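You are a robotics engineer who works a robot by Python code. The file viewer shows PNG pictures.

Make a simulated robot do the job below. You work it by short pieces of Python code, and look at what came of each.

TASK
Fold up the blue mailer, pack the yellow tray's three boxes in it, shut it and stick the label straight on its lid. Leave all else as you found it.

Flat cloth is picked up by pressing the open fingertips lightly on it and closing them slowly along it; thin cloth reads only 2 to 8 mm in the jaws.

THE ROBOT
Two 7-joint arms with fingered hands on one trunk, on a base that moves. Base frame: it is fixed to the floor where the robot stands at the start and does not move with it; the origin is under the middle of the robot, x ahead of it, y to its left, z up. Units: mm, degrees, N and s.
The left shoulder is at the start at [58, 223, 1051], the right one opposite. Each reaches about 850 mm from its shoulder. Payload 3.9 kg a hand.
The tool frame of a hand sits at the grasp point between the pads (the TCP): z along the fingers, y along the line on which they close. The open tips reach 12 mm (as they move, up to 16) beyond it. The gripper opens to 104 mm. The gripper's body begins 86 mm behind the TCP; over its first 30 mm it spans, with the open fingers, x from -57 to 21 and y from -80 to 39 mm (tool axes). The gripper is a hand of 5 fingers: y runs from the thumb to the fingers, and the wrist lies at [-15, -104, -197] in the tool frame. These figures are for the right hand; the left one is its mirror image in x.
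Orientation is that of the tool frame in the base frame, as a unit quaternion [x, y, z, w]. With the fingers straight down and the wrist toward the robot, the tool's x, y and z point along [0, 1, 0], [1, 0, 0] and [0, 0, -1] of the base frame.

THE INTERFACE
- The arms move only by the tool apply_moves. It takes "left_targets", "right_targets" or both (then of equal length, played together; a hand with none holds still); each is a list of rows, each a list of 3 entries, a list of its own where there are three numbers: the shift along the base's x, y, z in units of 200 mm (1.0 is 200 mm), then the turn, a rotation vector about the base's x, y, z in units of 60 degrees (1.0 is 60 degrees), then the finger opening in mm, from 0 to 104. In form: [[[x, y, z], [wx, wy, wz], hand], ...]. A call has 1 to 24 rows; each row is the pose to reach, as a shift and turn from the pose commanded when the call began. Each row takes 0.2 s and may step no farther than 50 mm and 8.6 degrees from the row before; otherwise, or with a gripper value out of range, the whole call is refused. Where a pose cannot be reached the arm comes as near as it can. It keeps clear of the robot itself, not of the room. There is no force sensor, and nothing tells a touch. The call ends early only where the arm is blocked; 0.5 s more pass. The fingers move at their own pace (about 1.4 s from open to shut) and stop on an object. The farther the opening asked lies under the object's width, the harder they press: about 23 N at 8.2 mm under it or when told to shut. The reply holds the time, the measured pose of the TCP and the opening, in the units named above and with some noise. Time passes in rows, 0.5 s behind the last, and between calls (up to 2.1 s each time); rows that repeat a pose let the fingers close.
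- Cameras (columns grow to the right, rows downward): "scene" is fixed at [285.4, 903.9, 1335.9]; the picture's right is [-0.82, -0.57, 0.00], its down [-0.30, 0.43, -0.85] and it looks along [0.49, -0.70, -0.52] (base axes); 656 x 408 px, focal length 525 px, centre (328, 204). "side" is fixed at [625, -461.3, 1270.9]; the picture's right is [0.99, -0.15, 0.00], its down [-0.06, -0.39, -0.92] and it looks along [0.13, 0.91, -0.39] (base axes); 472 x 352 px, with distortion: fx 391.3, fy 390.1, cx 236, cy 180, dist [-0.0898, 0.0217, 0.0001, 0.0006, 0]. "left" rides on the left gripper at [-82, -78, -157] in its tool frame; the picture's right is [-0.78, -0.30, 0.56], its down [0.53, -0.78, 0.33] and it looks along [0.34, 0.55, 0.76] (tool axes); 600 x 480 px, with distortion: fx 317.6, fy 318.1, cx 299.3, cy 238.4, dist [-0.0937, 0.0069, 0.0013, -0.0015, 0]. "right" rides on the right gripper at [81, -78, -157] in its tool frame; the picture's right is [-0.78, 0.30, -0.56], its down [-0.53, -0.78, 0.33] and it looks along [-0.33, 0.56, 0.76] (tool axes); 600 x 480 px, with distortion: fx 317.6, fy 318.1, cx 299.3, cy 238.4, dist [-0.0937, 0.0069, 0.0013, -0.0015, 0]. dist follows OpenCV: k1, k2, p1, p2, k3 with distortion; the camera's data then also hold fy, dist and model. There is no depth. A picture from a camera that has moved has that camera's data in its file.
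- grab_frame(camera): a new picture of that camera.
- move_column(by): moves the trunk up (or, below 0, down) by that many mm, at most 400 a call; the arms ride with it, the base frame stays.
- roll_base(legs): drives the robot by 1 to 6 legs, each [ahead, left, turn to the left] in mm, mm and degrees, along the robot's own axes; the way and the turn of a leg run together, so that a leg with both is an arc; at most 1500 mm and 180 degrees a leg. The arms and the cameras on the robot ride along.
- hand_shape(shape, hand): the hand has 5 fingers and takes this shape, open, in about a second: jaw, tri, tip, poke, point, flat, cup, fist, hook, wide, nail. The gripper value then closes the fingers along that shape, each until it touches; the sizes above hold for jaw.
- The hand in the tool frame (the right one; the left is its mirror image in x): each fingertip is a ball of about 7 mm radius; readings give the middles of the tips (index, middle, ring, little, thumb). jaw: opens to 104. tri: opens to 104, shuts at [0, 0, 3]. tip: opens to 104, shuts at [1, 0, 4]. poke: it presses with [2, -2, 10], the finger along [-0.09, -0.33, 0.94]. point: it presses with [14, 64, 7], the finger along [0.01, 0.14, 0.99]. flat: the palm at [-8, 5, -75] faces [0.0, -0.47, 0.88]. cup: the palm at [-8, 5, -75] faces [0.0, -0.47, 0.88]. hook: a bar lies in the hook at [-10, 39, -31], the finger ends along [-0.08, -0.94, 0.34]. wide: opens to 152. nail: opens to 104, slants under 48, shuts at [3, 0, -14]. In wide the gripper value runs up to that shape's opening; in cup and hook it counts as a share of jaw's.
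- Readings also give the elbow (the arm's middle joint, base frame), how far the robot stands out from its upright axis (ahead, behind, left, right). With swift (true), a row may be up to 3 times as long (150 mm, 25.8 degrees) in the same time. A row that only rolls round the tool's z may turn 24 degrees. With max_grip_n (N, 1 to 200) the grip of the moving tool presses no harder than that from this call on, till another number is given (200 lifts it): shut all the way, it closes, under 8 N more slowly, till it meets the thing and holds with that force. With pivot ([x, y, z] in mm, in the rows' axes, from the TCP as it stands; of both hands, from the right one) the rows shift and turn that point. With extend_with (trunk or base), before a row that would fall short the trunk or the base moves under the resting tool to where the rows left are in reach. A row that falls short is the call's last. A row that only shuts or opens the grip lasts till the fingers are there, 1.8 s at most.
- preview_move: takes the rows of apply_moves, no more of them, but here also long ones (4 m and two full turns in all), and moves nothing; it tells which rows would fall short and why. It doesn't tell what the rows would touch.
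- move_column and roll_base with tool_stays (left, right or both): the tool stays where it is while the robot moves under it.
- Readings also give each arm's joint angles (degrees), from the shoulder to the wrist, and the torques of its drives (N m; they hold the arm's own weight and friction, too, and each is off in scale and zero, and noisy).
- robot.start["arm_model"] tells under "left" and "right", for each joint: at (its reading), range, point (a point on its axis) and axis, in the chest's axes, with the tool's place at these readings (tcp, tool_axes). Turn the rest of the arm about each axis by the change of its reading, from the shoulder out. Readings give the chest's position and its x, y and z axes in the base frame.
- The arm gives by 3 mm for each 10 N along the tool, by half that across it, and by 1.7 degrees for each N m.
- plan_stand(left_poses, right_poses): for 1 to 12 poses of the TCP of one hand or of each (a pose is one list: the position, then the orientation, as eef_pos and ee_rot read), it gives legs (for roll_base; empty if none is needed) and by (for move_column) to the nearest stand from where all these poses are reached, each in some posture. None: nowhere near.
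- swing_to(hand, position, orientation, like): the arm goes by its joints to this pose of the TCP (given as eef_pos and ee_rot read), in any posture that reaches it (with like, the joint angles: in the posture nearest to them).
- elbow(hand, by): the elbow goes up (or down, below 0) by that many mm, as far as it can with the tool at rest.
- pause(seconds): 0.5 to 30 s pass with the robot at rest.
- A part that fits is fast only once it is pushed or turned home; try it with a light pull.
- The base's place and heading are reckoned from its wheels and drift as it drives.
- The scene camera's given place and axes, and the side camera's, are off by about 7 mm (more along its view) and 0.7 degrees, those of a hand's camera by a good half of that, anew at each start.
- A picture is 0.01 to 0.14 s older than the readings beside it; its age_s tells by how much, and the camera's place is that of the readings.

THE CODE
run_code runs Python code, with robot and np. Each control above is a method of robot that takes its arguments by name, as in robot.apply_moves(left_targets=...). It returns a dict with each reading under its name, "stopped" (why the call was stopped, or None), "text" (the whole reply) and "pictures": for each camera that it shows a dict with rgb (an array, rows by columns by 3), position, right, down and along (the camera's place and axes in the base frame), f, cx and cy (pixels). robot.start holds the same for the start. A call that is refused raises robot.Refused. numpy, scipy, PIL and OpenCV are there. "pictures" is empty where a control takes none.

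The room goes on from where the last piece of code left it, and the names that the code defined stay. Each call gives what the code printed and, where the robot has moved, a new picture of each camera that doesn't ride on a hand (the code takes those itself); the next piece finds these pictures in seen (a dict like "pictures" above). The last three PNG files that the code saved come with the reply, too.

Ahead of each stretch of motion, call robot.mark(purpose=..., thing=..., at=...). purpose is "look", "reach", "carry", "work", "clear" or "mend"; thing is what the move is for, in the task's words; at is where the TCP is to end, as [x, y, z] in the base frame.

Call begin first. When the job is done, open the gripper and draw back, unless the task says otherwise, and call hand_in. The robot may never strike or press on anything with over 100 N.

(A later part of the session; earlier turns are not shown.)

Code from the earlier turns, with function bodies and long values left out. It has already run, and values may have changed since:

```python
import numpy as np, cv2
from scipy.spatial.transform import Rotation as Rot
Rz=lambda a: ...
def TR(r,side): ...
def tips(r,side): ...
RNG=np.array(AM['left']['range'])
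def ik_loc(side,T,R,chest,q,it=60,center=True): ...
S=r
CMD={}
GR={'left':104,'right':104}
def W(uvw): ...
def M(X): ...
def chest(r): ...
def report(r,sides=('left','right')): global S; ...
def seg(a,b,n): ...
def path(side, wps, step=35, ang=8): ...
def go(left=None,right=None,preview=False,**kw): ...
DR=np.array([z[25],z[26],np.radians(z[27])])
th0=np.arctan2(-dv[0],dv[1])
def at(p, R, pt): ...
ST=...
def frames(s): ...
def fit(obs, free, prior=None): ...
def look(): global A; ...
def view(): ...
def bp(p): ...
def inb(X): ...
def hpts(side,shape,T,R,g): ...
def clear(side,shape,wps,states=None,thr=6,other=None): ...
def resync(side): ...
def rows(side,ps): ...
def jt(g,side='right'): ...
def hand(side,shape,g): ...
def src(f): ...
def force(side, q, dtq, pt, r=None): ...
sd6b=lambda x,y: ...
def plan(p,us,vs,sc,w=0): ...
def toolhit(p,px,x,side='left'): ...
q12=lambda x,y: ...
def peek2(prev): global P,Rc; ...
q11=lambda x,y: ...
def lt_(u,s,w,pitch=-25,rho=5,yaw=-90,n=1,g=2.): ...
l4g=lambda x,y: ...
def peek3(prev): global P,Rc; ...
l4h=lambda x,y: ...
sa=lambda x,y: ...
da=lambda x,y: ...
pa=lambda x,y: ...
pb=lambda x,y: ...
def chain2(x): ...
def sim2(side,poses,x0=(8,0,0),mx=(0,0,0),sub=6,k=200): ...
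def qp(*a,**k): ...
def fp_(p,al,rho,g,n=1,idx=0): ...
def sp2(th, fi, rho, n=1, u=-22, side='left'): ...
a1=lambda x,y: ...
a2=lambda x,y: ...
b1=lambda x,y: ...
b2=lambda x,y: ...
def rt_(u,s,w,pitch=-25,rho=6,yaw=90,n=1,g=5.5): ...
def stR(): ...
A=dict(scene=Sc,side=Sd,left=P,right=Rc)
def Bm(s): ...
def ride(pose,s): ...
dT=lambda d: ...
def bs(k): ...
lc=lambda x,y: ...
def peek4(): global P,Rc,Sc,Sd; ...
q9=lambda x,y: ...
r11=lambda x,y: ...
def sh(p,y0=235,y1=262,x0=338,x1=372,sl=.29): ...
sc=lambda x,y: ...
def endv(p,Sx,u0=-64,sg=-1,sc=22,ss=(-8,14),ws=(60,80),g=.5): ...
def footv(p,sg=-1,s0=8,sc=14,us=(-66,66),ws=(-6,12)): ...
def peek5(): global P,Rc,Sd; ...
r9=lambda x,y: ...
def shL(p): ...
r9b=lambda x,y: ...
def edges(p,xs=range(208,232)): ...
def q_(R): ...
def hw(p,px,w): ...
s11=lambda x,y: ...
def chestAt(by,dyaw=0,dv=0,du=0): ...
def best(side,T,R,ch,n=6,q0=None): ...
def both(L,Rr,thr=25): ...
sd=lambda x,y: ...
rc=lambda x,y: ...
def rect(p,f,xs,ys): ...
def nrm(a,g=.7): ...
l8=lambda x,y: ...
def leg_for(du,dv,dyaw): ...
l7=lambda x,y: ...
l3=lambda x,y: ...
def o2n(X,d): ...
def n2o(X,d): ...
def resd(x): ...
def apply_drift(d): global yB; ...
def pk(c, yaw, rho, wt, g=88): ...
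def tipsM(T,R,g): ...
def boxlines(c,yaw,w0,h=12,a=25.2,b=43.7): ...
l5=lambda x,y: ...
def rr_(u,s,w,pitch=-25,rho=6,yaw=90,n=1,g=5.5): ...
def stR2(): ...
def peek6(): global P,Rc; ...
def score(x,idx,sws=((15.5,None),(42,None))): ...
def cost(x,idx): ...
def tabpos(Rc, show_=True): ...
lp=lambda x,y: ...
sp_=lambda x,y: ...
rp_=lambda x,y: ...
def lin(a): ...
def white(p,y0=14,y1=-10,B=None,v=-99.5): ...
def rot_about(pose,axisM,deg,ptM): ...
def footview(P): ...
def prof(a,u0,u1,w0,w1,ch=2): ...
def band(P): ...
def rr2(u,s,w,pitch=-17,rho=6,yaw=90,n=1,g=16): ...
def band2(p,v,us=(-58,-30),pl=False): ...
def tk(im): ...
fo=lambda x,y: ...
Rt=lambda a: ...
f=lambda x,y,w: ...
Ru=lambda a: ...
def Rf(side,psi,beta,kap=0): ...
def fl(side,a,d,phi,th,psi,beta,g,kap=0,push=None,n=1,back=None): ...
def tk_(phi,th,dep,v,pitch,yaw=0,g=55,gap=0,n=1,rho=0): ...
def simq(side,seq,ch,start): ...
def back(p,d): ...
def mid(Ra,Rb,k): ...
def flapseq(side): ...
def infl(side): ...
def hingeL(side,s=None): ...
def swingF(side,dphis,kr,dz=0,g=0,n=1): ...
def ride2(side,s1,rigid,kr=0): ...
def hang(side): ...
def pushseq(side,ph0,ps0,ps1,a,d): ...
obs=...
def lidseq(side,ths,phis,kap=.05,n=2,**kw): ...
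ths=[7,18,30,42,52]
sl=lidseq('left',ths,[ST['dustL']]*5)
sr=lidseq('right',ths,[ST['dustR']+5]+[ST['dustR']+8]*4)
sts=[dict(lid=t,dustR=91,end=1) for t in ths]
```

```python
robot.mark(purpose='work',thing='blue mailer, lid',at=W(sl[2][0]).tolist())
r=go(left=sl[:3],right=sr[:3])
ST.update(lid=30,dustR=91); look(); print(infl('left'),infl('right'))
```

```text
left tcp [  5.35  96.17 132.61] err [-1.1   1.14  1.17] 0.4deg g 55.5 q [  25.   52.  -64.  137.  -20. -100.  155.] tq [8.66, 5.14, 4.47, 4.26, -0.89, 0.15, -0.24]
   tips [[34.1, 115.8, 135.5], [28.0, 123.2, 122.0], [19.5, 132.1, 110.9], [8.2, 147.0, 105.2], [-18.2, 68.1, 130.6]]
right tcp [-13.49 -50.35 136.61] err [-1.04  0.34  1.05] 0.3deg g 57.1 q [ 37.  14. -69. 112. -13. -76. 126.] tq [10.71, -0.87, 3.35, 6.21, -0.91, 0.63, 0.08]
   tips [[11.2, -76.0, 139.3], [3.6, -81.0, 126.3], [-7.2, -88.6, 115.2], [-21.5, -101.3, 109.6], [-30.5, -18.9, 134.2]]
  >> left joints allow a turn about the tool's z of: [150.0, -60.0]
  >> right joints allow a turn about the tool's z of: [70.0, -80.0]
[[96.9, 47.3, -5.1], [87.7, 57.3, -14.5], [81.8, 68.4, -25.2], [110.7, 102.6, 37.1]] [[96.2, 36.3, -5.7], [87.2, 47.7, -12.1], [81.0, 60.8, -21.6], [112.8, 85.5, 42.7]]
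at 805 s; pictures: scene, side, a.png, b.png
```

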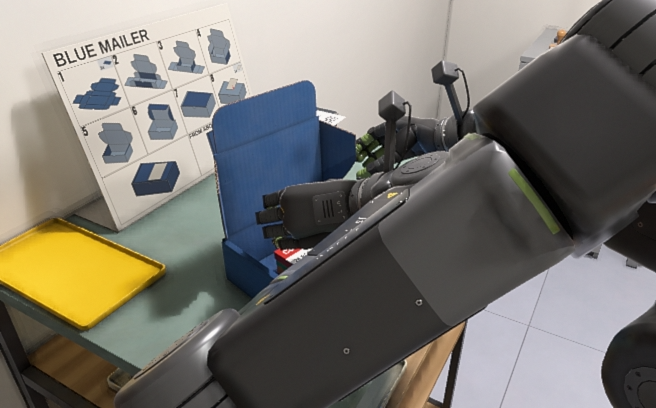

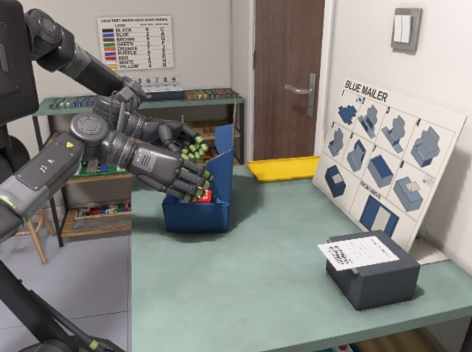

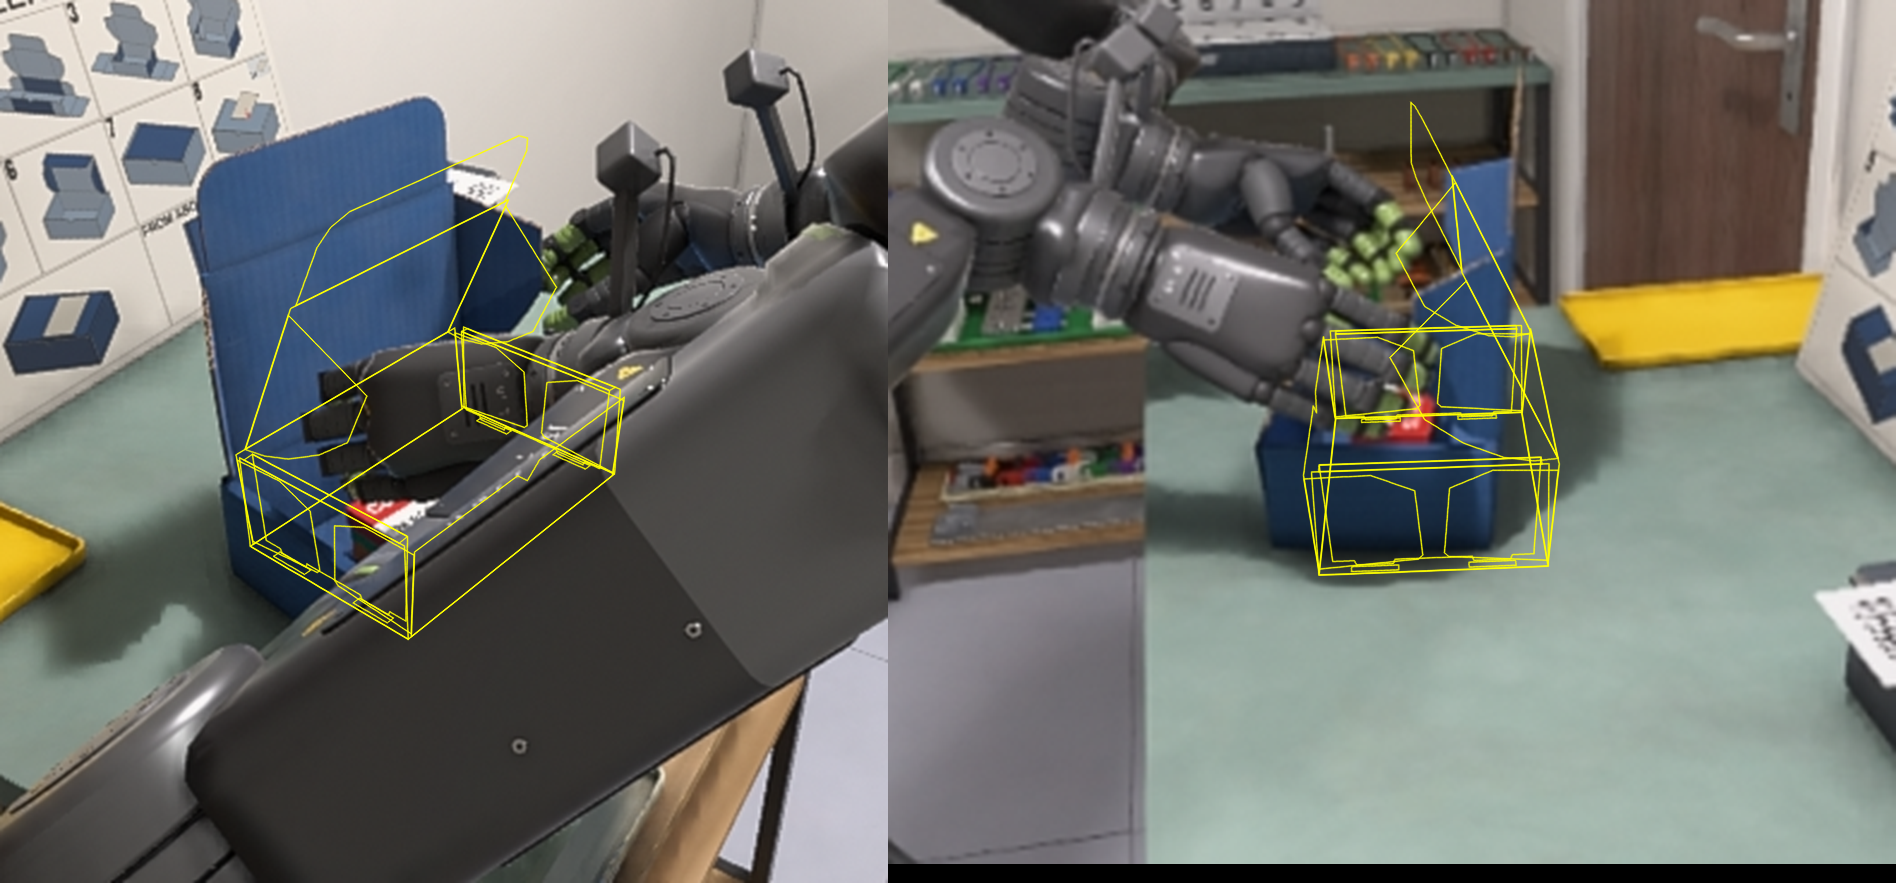

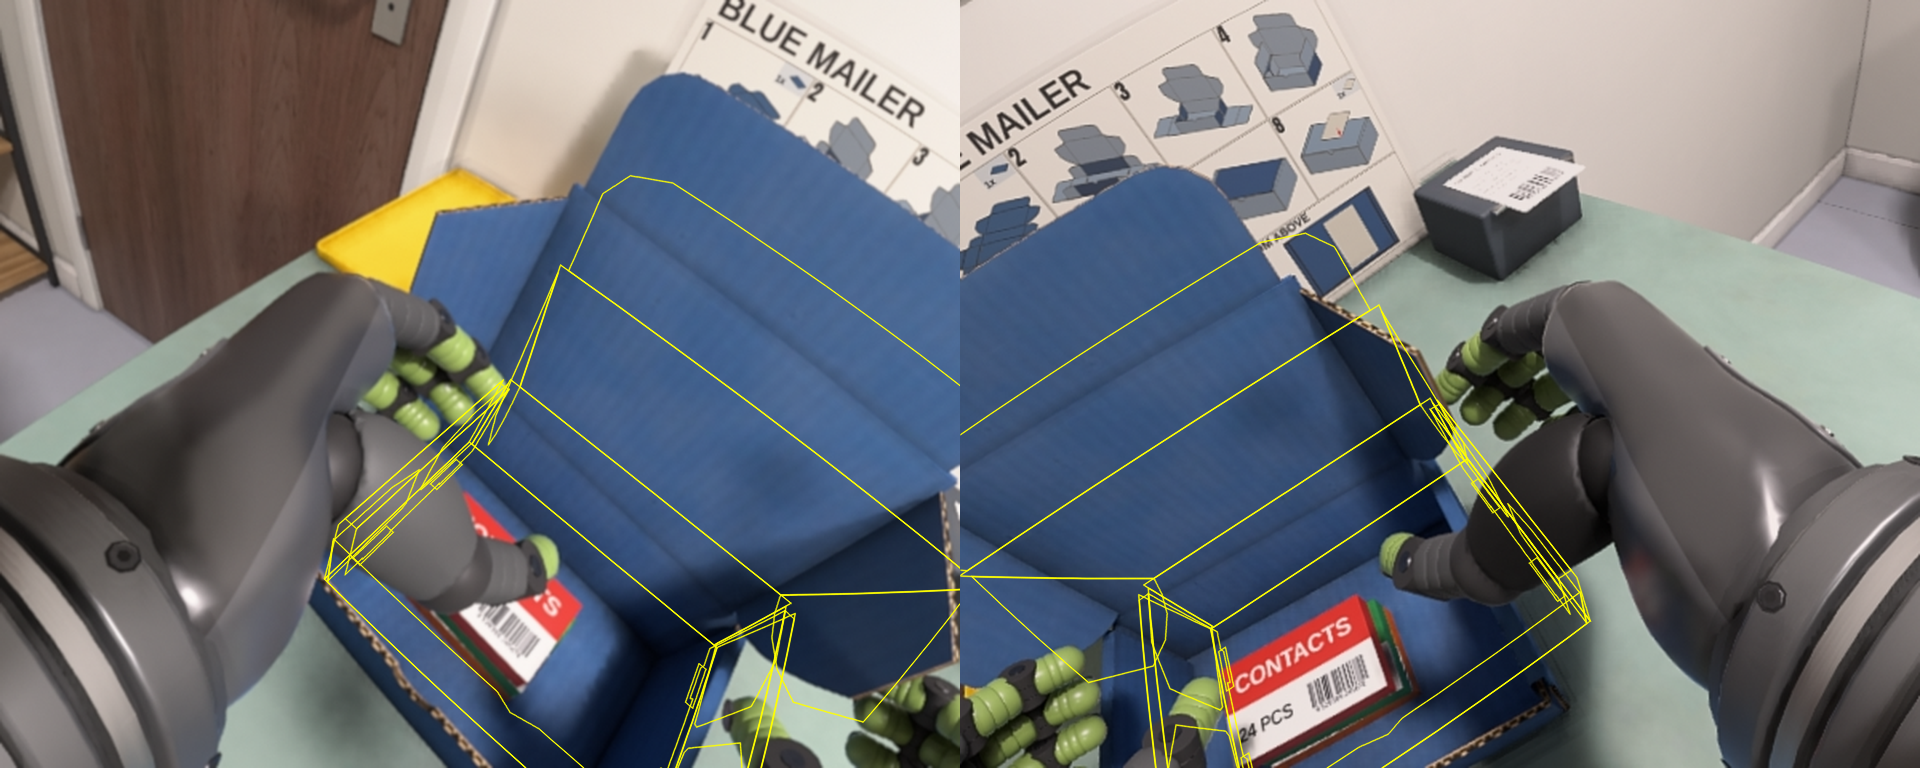

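```python
ST.update(u=-5,v=60,yaw=-16,lid=3,dustL=60,dustR=60)
obs=[(A['left'],b1(578,183),'lid',(264,97,-1)),(A['left'],b1(952,482),'lid',(264,-97,-1)),(A['left'],b1(436,212),'dustL',(236,155.3,0)),
     (A['right'],b2(1293,276),'lid',(264,-97,-1)),(A['right'],b2(1415,352),'dustR',(236,-155.3,0)),(A['right'],b2(1563,703),'front',(-134,-104.5,-1)),(A['right'],b2(1116,622),'back',(135.5,102,0)),
     (A['side'],a2(1272-4,546),'base',(-68,-107,-2)),(A['side'],a2(1491-4,547),'base',(68,-107,-2)),(A['scene'],a1(232,570),'base',(68,107,-2)),(A['scene'],a1(540,227),'dustR',(236,-155.3,0))]
fit(obs,['u','v','yaw','lid','dustL','dustR']); yB=ST['yaw']; view()
print(infl('left'),infl('right')); print(inb(M(tips(S,'left'))).round(),inb(M(tips(S,'right'))).round())
```

```text
{'u': 10.5, 'v': 57.4, 'yaw': -13.9, 'lid': 1.6, 'dustL': 53.3, 'dustR': 61.1} res [[0.2, 1.8], [3.0, -4.0], [0.8, -0.2], [0.0, 1.1], [1.6, 1.2], [-2.3, 0.4], [0.6, 1.4], [1.3, 1.1], [2.1, 0.8], [2.8, 2.6], [-1.4, -0.4]]
[[64.0, 35.0, 70.3], [50.0, 43.9, 69.8], [38.3, 55.5, 70.2], [56.6, 31.1, 140.7]] [[69.3, 55.9, -5.1], [55.9, 63.8, -8.4], [44.3, 75.6, -13.2], [60.7, 81.1, 60.6]]
[[  9.  62. 135.]
 [  1.  68. 122.]
 [ -9.  75. 111.]
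 [-24.  86. 105.]
 [-30.   4. 131.]] [[  33. -129.  139.]
 [  26. -136.  126.]
 [  18. -146.  115.]
 [   7. -162.  110.]
 [ -22.  -84.  134.]]
at 805 s; pictures: a.png, b.png
```

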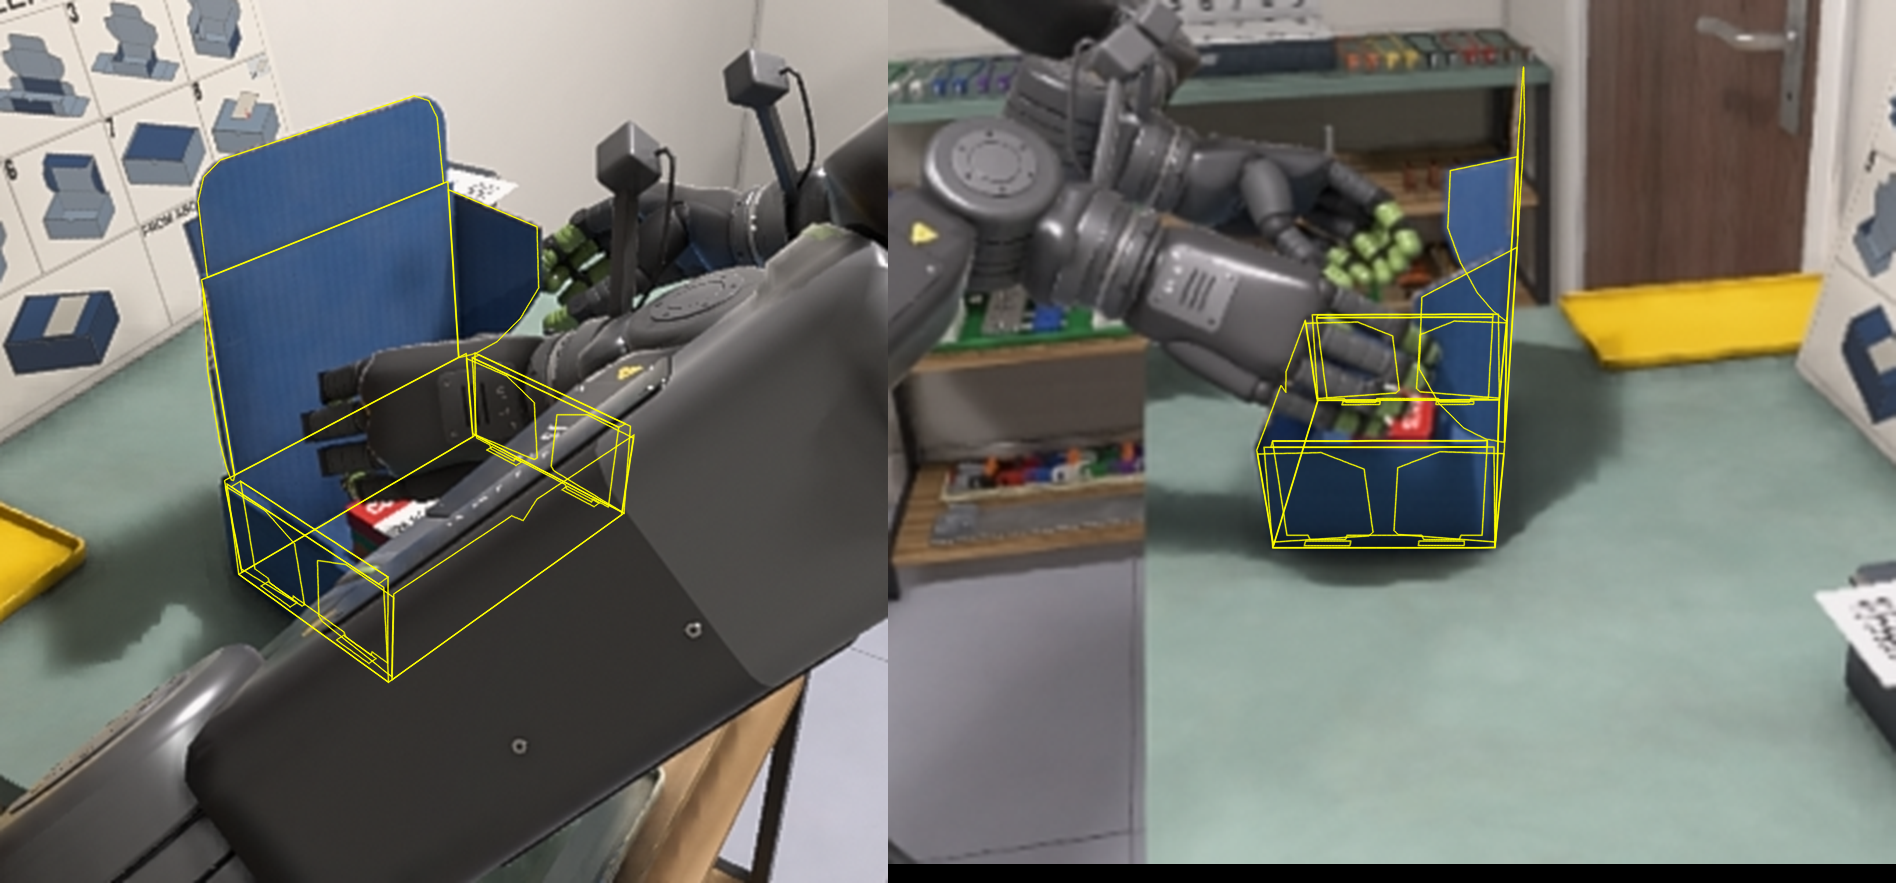

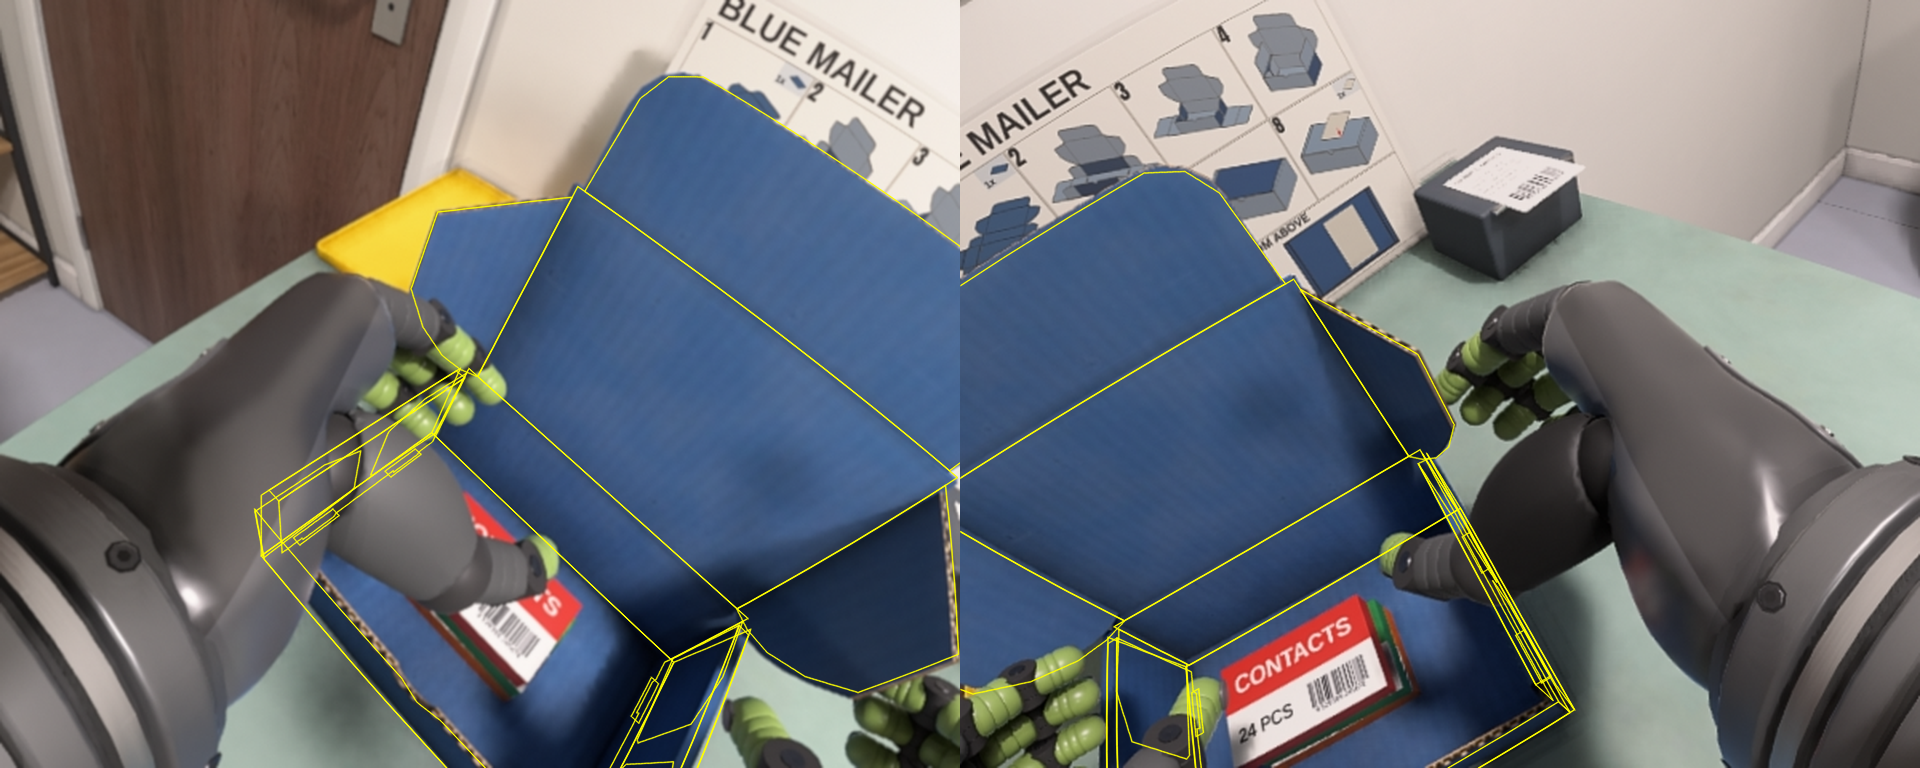

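```python
ST['dustR']=58; BET=42; PA,PD=98,33
def flp(side,phi,th,psi,g,n=1,dz=0,beta=None):
    T,R,g,n=fl(side,PA,PD,phi,th,psi,beta or BET,g,n=n); return T+[0,0,dz],R,g,n
pl=flp('left',ST['dustL'],ST['lid'],48,34); pr=flp('right',ST['dustR'],ST['lid'],50,34)
L=[(bp([-22,85,158]),mid(CMD['left'][1],pl[1],.4),42),(bp([0,132,184]),mid(CMD['left'][1],pl[1],.8),36),back(pl,34)[:3],back(pl,2)[:3]]
Rr=[(bp([2,-125,160]),mid(CMD['right'][1],pr[1],.5),42),back(pr,30)[:3],back(pr,2)[:3]]
clear('left','jaw',L,None,12); clear('right','jaw',Rr,None,12)
def seq2(side,ph0,ps0,ps1):
    o=[flp(side,ph0+(95-ph0)*k,ST['lid'],ps0+(ps1-ps0)*k,0,2) for k in(.33,.67,1)]
    return o+[flp(side,95,th,ps1,0,2) for th in(14,26,38,50)]
sl,sr=seq2('left',53,48,68),seq2('right',58,50,68)
both(L+sl,Rr+sr); go(left=L+sl,right=Rr+sr,preview=True)
sts=[{}]*4+[dict(dustL=x,dustR=x,end=1) for x in(67,81,95)]+[dict(dustL=95,dustR=95,lid=t,end=1) for t in(14,26,38,50)]
clear('left','jaw',L+sl,sts,7)
```

```text
0 wp 0 {}
1 wp 0 {}
2 wp 1 {}
3 wp 1 {}
4 wp 2 {}
5 wp 2 {}
6 wp 3 {}
0 wp 0 {'dustR': (-3.2, 'i2')}
1 wp 1 {'dustR': (4.8, 'i2')}
2 wp 1 {}
3 wp 2 {}
[(109, 'cam', 'cam'), (136, 'cam', 'cam'), (160, 'cam', 'cam'), (171, 'cam', 'cam'), (161, 'cam', 'cam'), (153, 'cam', 'cam'), (126, 'cam', 'cam'), (107, 'cam', 'cam'), (85, 'wrist', 'wrist'), (57, 'wrist', 'wrist'), (42, 'wrist', 'wrist'), (29, 'wrist', 'wrist'), (17, 'wrist', 'wrist'), (17, 'wrist', 'wrist'), (17, 'wrist', 'wrist'), (17, 'wrist', 'wrist'), (17, 'wrist', 'wrist'), (17, 'wrist', 'wrist'), (14, 'wrist', 'wrist'), (13, 'wrist', 'wrist'), (12, 'wrist', 'wrist')]
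21 rows: left hand would fall short: row 2, 3 (row 2: joint 4 at its end (1 is at the shoulder); short by 7.0 mm and 1.0 degrees; another posture of the arm reaches the last pose; with extend_with the robot looks for a place from which the rows are in reach)
left fingertips at the last pose, as now bent (base frame): [[690.0, 505.0, 940.0], [681.0, 512.0, 928.0], [669.0, 519.0, 918.0], [654.0, 531.0, 915.0], [650.0, 448.0, 937.0]]
right fingertips at the last pose, as now bent (base frame): [[651.0, 258.0, 940.0], [640.0, 255.0, 927.0], [627.0, 252.0, 918.0], [609.0, 245.0, 915.0], [630.0, 326.0, 936.0]]
0 wp 0 {}
1 wp 0 {}
2 wp 1 {}
3 wp 1 {}
4 wp 2 {}
5 wp 2 {}
6 wp 3 {}
7 wp 4 {'dustL': (3.2, 't2')}
8 wp 4 {'dustL': (-2.2, 'i2')}
9 wp 5 {'dustL': (-5.1, 't2')}
10 wp 5 {'dustL': (-3.1, 'i2')}
11 wp 6 {'dustL': (-6.8, 't2')}
12 wp 6 {'dustL': (-3.9, 'i2')}
13 wp 7 {'dustL': (-4.9, 'i2')}
14 wp 7 {'dustL': (-4.0, 'i2')}
15 wp 8 {'dustL': (-4.9, 'i2')}
16 wp 8 {'dustL': (-4.0, 'i2')}
17 wp 9 {'dustL': (-4.9, 'i2')}
18 wp 9 {'dustL': (-4.0, 'i2')}
19 wp 10 {'dustL': (-4.9, 'i2')}
20 wp 10 {'dustL': (-4.0, 'i2')}
at 805 s; pictures: scene, side
```

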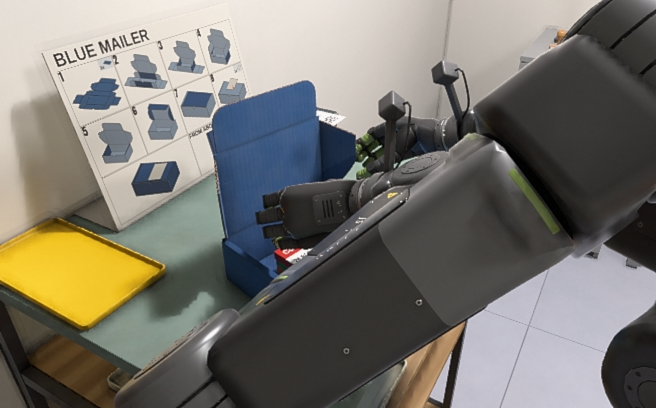

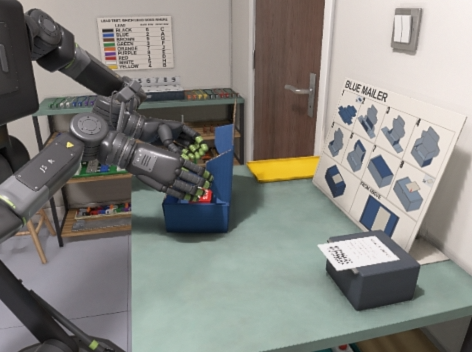

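```python
look()
print(M(CMD['left'][0]),M(CMD['right'][0]),GR)
print(S['left_joint angles'],S['right_joint angles'])
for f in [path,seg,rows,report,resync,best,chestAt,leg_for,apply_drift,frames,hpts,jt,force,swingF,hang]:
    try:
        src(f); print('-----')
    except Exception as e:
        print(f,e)
```

```text
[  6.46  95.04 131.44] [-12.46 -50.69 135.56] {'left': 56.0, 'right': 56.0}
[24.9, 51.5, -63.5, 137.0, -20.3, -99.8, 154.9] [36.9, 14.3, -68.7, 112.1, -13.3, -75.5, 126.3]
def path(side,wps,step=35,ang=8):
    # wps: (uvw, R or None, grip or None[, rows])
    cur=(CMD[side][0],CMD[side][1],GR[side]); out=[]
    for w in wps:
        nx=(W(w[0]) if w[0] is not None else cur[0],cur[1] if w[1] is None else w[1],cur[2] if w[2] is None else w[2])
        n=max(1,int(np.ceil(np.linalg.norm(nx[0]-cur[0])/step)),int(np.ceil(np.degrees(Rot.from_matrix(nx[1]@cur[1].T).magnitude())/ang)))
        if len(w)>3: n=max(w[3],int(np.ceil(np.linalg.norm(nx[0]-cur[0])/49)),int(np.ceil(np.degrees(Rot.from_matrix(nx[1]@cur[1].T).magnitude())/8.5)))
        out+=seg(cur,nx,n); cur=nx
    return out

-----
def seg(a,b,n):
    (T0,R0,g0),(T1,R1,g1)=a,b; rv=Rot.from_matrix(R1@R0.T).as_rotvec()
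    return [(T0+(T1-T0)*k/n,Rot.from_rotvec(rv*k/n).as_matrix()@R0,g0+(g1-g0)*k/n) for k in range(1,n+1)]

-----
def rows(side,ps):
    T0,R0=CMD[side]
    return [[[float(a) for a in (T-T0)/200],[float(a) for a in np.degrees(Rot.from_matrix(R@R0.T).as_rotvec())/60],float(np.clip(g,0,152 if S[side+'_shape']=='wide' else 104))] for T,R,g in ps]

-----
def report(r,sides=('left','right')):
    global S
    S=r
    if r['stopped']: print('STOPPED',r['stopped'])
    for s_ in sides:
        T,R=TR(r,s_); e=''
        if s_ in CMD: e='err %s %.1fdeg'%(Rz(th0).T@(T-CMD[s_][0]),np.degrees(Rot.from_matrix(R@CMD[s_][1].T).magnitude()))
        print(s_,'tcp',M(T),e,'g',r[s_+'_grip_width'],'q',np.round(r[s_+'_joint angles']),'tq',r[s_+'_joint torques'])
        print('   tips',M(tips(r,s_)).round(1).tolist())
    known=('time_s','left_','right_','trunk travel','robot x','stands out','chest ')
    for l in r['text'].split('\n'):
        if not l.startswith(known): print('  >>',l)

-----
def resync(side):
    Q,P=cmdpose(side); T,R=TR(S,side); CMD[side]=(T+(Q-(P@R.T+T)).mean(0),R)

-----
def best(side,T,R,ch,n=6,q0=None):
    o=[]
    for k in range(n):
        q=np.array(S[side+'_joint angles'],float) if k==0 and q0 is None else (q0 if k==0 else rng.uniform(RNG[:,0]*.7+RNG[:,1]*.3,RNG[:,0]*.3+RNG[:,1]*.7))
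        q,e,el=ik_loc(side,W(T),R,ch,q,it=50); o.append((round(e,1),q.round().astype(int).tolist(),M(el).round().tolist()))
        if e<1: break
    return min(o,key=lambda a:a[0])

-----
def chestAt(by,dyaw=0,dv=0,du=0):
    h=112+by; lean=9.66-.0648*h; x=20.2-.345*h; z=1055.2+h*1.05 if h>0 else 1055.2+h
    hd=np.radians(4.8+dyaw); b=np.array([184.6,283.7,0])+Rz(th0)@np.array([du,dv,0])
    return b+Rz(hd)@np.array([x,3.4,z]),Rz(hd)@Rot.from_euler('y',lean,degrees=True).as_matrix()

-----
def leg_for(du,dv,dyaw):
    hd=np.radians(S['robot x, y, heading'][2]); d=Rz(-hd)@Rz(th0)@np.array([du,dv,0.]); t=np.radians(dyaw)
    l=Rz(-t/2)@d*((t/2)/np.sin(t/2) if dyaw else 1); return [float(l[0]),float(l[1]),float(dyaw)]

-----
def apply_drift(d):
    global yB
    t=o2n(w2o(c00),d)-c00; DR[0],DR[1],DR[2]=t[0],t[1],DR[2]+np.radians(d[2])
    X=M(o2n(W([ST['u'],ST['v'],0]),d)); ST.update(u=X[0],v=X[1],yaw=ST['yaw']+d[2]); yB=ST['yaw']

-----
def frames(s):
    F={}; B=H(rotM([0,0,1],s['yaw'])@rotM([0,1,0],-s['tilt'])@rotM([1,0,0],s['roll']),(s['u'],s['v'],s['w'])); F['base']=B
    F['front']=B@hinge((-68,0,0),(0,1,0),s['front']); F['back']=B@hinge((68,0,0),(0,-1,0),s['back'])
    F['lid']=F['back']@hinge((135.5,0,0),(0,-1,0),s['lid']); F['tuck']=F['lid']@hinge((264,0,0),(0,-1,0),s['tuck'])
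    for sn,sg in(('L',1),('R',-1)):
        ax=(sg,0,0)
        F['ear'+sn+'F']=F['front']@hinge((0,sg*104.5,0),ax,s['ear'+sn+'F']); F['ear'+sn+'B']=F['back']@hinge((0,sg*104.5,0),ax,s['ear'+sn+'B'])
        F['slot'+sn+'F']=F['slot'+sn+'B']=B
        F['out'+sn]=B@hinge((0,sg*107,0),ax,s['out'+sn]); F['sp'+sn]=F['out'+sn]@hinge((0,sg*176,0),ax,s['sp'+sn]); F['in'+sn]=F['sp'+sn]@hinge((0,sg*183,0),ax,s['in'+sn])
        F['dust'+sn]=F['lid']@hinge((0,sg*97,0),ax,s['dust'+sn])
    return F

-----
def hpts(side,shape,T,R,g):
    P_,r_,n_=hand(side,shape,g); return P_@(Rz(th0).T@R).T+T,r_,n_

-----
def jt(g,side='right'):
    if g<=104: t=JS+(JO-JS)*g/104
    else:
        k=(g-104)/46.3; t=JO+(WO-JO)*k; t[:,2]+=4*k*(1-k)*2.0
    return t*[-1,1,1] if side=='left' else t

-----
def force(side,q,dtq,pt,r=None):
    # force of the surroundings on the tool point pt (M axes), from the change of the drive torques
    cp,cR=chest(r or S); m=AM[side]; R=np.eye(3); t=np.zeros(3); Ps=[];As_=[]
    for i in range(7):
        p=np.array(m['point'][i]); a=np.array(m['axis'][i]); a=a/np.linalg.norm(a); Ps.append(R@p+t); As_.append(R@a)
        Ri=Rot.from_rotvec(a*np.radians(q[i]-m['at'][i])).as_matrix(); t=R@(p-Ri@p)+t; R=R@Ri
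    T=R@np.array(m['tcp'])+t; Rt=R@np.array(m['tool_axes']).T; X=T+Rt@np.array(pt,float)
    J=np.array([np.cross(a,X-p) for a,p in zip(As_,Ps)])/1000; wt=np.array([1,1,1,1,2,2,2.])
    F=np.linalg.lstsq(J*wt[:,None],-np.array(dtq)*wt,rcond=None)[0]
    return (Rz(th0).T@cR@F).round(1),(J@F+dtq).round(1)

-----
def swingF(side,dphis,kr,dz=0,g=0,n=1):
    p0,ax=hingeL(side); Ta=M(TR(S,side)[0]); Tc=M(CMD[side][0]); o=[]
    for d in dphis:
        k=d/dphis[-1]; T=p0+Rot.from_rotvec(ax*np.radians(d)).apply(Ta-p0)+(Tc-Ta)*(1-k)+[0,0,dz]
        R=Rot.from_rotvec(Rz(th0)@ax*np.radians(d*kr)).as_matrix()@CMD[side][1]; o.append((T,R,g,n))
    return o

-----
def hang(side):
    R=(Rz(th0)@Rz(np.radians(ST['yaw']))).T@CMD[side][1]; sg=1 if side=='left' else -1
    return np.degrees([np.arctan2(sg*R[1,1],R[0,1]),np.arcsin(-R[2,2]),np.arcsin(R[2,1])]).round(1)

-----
at 805 s; pictures: a.png, b.png
```

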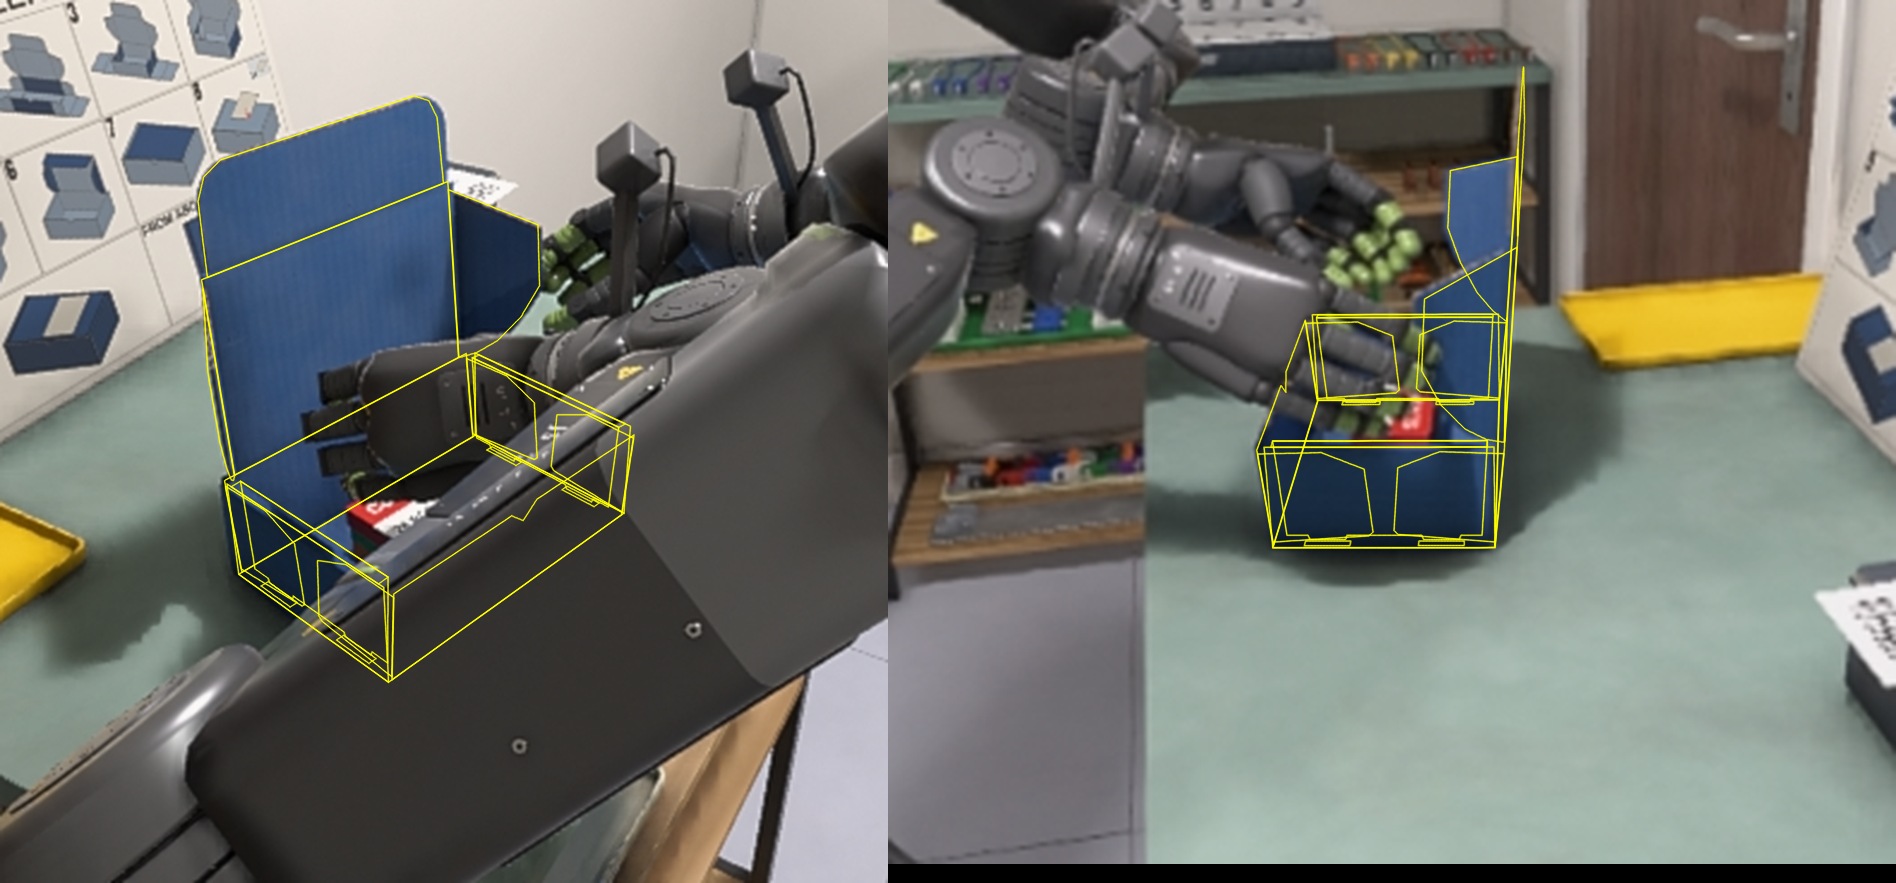

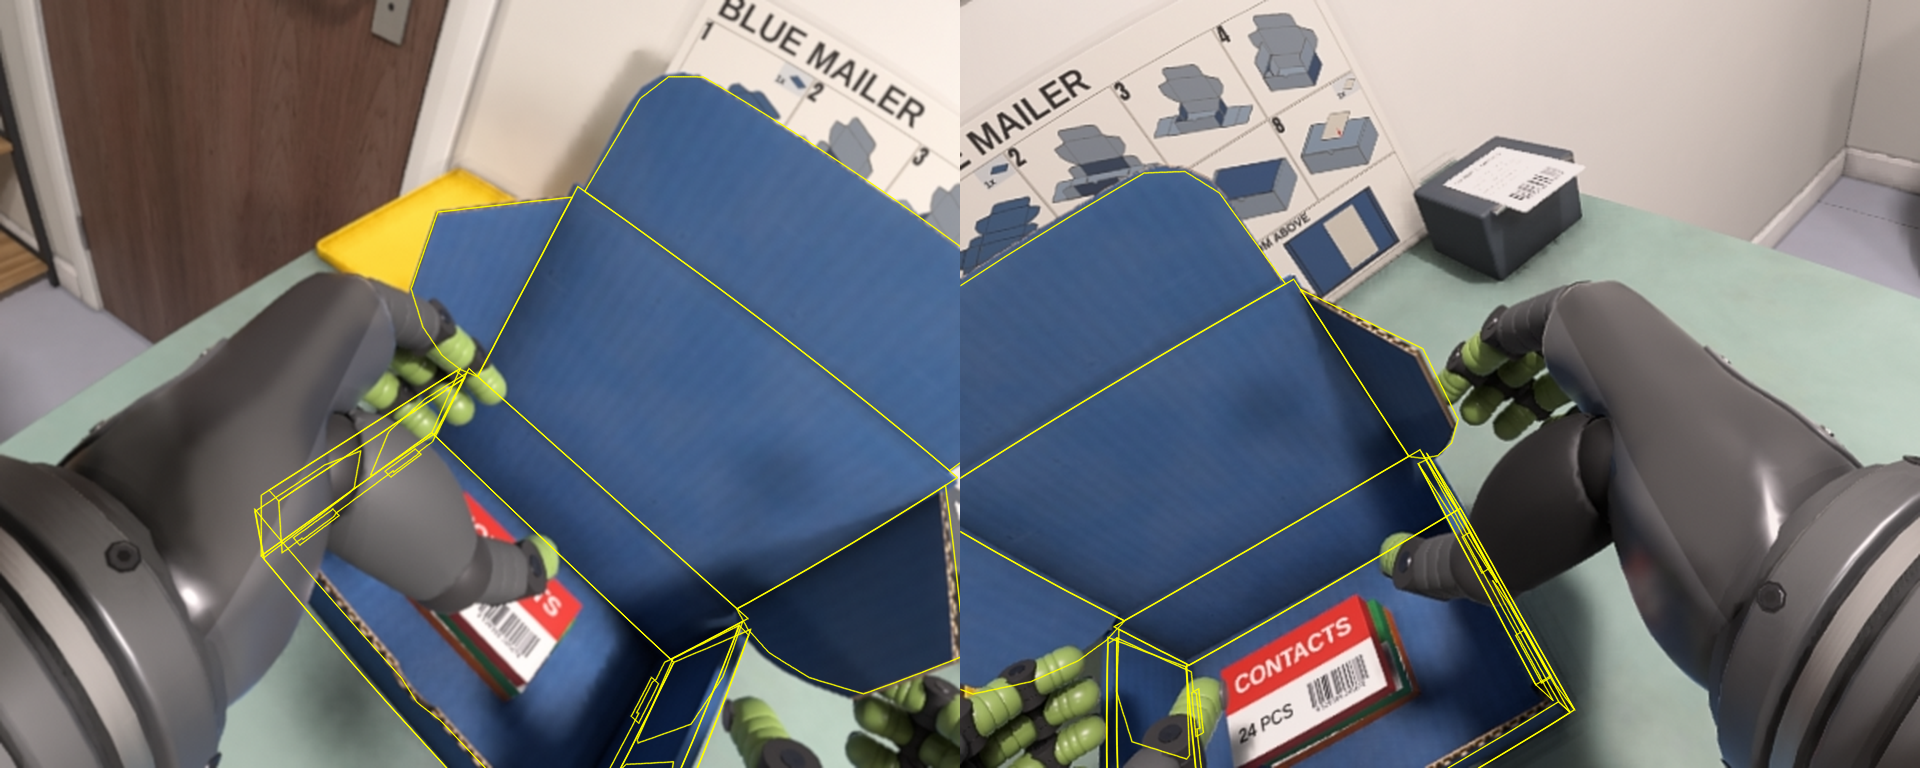

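```python
print(S['robot x, y, heading'], M(np.r_[S['robot x, y, heading'][:2],0]), np.degrees(th0))
print(S['text'])
print(RNG)
cp,cR=chest(S); print(cp,chestAt(60,-26.7,70,25)[0])
print(np.degrees(DR[2]),DR)
for w in L: print(np.round(inb(w[0])),w[2:])
for w in Rr: print(np.round(inb(w[0])),w[2:])
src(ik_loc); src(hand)
```

```text
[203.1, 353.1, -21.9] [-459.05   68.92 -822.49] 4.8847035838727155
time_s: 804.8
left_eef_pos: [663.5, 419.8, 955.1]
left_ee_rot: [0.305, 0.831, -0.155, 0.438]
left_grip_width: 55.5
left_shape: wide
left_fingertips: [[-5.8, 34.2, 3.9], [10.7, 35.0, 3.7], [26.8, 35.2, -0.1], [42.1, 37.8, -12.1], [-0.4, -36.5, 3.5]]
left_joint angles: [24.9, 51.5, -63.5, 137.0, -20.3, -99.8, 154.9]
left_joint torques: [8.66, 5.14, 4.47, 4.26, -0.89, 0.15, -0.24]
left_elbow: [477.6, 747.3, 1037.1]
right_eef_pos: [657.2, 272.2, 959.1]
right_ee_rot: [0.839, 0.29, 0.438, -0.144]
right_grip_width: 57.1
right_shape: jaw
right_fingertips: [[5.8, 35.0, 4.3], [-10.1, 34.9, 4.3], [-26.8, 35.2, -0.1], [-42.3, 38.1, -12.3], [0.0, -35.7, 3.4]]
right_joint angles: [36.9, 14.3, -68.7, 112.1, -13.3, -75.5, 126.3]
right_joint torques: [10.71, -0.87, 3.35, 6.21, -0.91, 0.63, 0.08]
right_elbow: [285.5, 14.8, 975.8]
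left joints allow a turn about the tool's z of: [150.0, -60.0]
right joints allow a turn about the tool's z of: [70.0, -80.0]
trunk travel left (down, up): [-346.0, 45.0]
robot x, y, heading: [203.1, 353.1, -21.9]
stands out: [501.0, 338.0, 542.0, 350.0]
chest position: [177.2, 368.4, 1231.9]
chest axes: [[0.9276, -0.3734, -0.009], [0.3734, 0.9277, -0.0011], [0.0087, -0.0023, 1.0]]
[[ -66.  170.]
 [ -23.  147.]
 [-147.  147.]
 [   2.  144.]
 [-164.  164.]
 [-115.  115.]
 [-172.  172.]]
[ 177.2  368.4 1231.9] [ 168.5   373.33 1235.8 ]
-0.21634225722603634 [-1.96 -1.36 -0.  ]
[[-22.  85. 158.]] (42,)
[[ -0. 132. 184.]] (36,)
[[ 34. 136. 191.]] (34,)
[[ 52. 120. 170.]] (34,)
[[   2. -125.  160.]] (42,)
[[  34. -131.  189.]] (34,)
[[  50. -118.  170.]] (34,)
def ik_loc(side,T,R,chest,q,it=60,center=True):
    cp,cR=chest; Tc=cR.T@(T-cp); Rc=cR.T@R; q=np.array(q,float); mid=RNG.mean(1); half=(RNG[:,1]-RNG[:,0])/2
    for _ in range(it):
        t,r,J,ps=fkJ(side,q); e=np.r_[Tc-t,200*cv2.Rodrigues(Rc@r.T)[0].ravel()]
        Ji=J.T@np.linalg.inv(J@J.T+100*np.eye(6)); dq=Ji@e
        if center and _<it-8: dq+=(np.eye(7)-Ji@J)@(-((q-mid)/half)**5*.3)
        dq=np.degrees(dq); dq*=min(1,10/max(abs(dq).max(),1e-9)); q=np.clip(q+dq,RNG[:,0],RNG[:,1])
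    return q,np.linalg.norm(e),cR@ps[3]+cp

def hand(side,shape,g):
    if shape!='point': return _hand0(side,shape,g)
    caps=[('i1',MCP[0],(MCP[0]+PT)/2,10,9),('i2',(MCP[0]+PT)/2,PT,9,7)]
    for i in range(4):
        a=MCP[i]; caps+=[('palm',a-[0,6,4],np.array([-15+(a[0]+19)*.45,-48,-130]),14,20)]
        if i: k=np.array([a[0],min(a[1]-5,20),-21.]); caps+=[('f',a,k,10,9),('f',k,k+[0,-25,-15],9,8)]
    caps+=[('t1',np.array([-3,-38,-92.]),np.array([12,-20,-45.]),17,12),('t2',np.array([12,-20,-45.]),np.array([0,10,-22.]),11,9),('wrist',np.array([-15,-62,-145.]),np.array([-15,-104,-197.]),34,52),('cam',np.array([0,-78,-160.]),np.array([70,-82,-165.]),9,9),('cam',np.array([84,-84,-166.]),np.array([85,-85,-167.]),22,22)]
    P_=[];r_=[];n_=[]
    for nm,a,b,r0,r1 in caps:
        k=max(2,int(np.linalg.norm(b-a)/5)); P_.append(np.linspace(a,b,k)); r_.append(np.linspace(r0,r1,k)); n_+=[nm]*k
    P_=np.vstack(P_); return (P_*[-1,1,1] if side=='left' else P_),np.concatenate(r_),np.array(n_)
at 805 s; pictures: none, as the robot has not moved
```

```python
def chestRel(du=0,dv=0,dyaw=0,dz=0):
    cp,cR=chest(S); b=np.r_[S['robot x, y, heading'][:2],0]; Rr_=Rz(np.radians(dyaw))
    return b+Rz(th0)@np.array([du,dv,0.])+Rr_@(cp-b)+[0,0,dz],Rr_@cR
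def jj(side,wps,ch,pr_=True):
    q=np.array(S[side+'_joint angles'],float); o=[]
    for w in wps:
        q,e,el=ik_loc(side,W(w[0]),w[1],ch,q,it=80); o.append((q.round().astype(int).tolist(),round(e,1),M(el).round().tolist()))
        if pr_: print('   ',o[-1])
    return o
sl=seq2('left',53,48,63); sr=seq2('right',58,50,63)
for opt in [(0,0,0),(-60,0,0),(-90,0,0),(-60,0,10),(-70,40,12)]:
    print(opt); ch=chestRel(*opt)
    jj('left',[L[0],L[1],L[3],sl[2],sl[-1]],ch); jj('right',[Rr[1],Rr[2],sr[2],sr[-1]],ch)
```

```text
(0, 0, 0)
    ([-15, 13, 0, 144, -16, -74, 92], np.float64(1.8), [-374.0, 359.0, 96.0])
    ([-10, 21, 13, 143, 6, -79, 85], np.float64(0.0), [-324.0, 392.0, 108.0])
    ([-1, 24, 8, 132, 6, -77, 84], np.float64(0.0), [-278.0, 381.0, 110.0])
    ([4, 6, 0, 133, -22, -85, 86], np.float64(0.0), [-299.0, 281.0, 86.0])
    ([-15, 7, -3, 138, -27, -75, 96], np.float64(0.0), [-390.0, 333.0, 91.0])
    ([31, -1, -49, 109, -16, -88, 102], np.float64(0.0), [-380.0, -193.0, 136.0])
    ([33, -2, -51, 104, -16, -84, 105], np.float64(0.0), [-373.0, -190.0, 139.0])
    ([31, -12, -53, 97, -32, -92, 113], np.float64(0.0), [-360.0, -133.0, 142.0])
    ([13, -11, -54, 104, -44, -86, 112], np.float64(0.0), [-443.0, -100.0, 101.0])
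(-60, 0, 0)
    ([-5, 16, 3, 135, -9, -74, 91], np.float64(0.0), [-377.0, 353.0, 95.0])
    ([-1, 26, 12, 132, 9, -77, 85], np.float64(0.0), [-333.0, 391.0, 116.0])
    ([7, 27, 7, 121, 9, -73, 83], np.float64(0.0), [-293.0, 375.0, 123.0])
    ([12, 9, 3, 122, -17, -82, 86], np.float64(0.0), [-312.0, 278.0, 96.0])
    ([-5, 9, 1, 129, -21, -75, 93], np.float64(0.0), [-396.0, 318.0, 86.0])
    ([42, -2, -52, 95, -10, -82, 109], np.float64(0.0), [-395.0, -210.0, 174.0])
    ([43, -4, -54, 89, -10, -78, 112], np.float64(0.0), [-388.0, -203.0, 179.0])
    ([43, -13, -57, 81, -22, -88, 122], np.float64(0.0), [-372.0, -152.0, 185.0])
    ([25, -12, -55, 91, -36, -86, 118], np.float64(0.0), [-444.0, -121.0, 127.0])
(-90, 0, 0)
    ([-1, 18, 3, 130, -7, -73, 92], np.float64(0.0), [-381.0, 353.0, 99.0])
    ([3, 27, 11, 126, 10, -75, 85], np.float64(0.0), [-340.0, 389.0, 122.0])
    ([12, 28, 6, 114, 11, -71, 82], np.float64(0.0), [-302.0, 370.0, 131.0])
    ([15, 11, 3, 116, -16, -80, 86], np.float64(0.0), [-320.0, 276.0, 104.0])
    ([-1, 10, 2, 124, -19, -74, 92], np.float64(0.0), [-401.0, 312.0, 87.0])
    ([47, -3, -54, 87, -7, -79, 112], np.float64(0.0), [-405.0, -213.0, 195.0])
    ([49, -5, -56, 80, -7, -74, 114], np.float64(0.0), [-397.0, -203.0, 201.0])
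    ([49, -14, -59, 72, -17, -85, 126], np.float64(0.0), [-380.0, -154.0, 211.0])
    ([32, -13, -56, 84, -32, -84, 122], np.float64(0.0), [-446.0, -129.0, 145.0])
(-60, 0, 10)
    ([5, 16, -10, 128, -9, -73, 92], np.float64(0.0), [-378.0, 356.0, 97.0])
    ([11, 25, -3, 125, 8, -76, 86], np.float64(0.0), [-336.0, 394.0, 121.0])
    ([19, 25, -8, 113, 9, -71, 84], np.float64(0.0), [-298.0, 378.0, 132.0])
    ([19, 9, -10, 114, -16, -81, 90], np.float64(0.0), [-314.0, 293.0, 109.0])
    ([3, 9, -10, 122, -21, -74, 93], np.float64(0.0), [-396.0, 319.0, 87.0])
    ([34, 1, -40, 103, -17, -86, 103], np.float64(0.0), [-387.0, -192.0, 144.0])
    ([35, 0, -42, 97, -17, -82, 106], np.float64(0.0), [-380.0, -190.0, 149.0])
    ([36, -9, -45, 90, -31, -90, 116], np.float64(0.0), [-366.0, -137.0, 156.0])
    ([20, -9, -46, 98, -42, -87, 115], np.float64(0.0), [-440.0, -115.0, 111.0])
(-70, 40, 12)
    ([11, 12, -18, 122, -14, -74, 94], np.float64(0.0), [-371.0, 364.0, 97.0])
    ([18, 20, -11, 120, 2, -77, 86], np.float64(0.0), [-330.0, 400.0, 120.0])
    ([25, 20, -15, 107, 4, -72, 86], np.float64(0.0), [-293.0, 389.0, 136.0])
    ([25, 6, -18, 107, -20, -81, 95], np.float64(0.0), [-308.0, 316.0, 120.0])
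    ([10, 7, -18, 116, -25, -76, 97], np.float64(0.0), [-386.0, 337.0, 91.0])
    ([33, 5, -34, 104, -13, -83, 99], np.float64(0.0), [-397.0, -172.0, 143.0])
    ([34, 4, -36, 98, -14, -79, 102], np.float64(0.0), [-391.0, -167.0, 145.0])
    ([35, -5, -39, 92, -30, -88, 112], np.float64(0.0), [-377.0, -115.0, 149.0])
    ([19, -5, -40, 101, -39, -84, 112], np.float64(0.0), [-450.0, -95.0, 107.0])
at 805 s; pictures: none, as the robot has not moved
```

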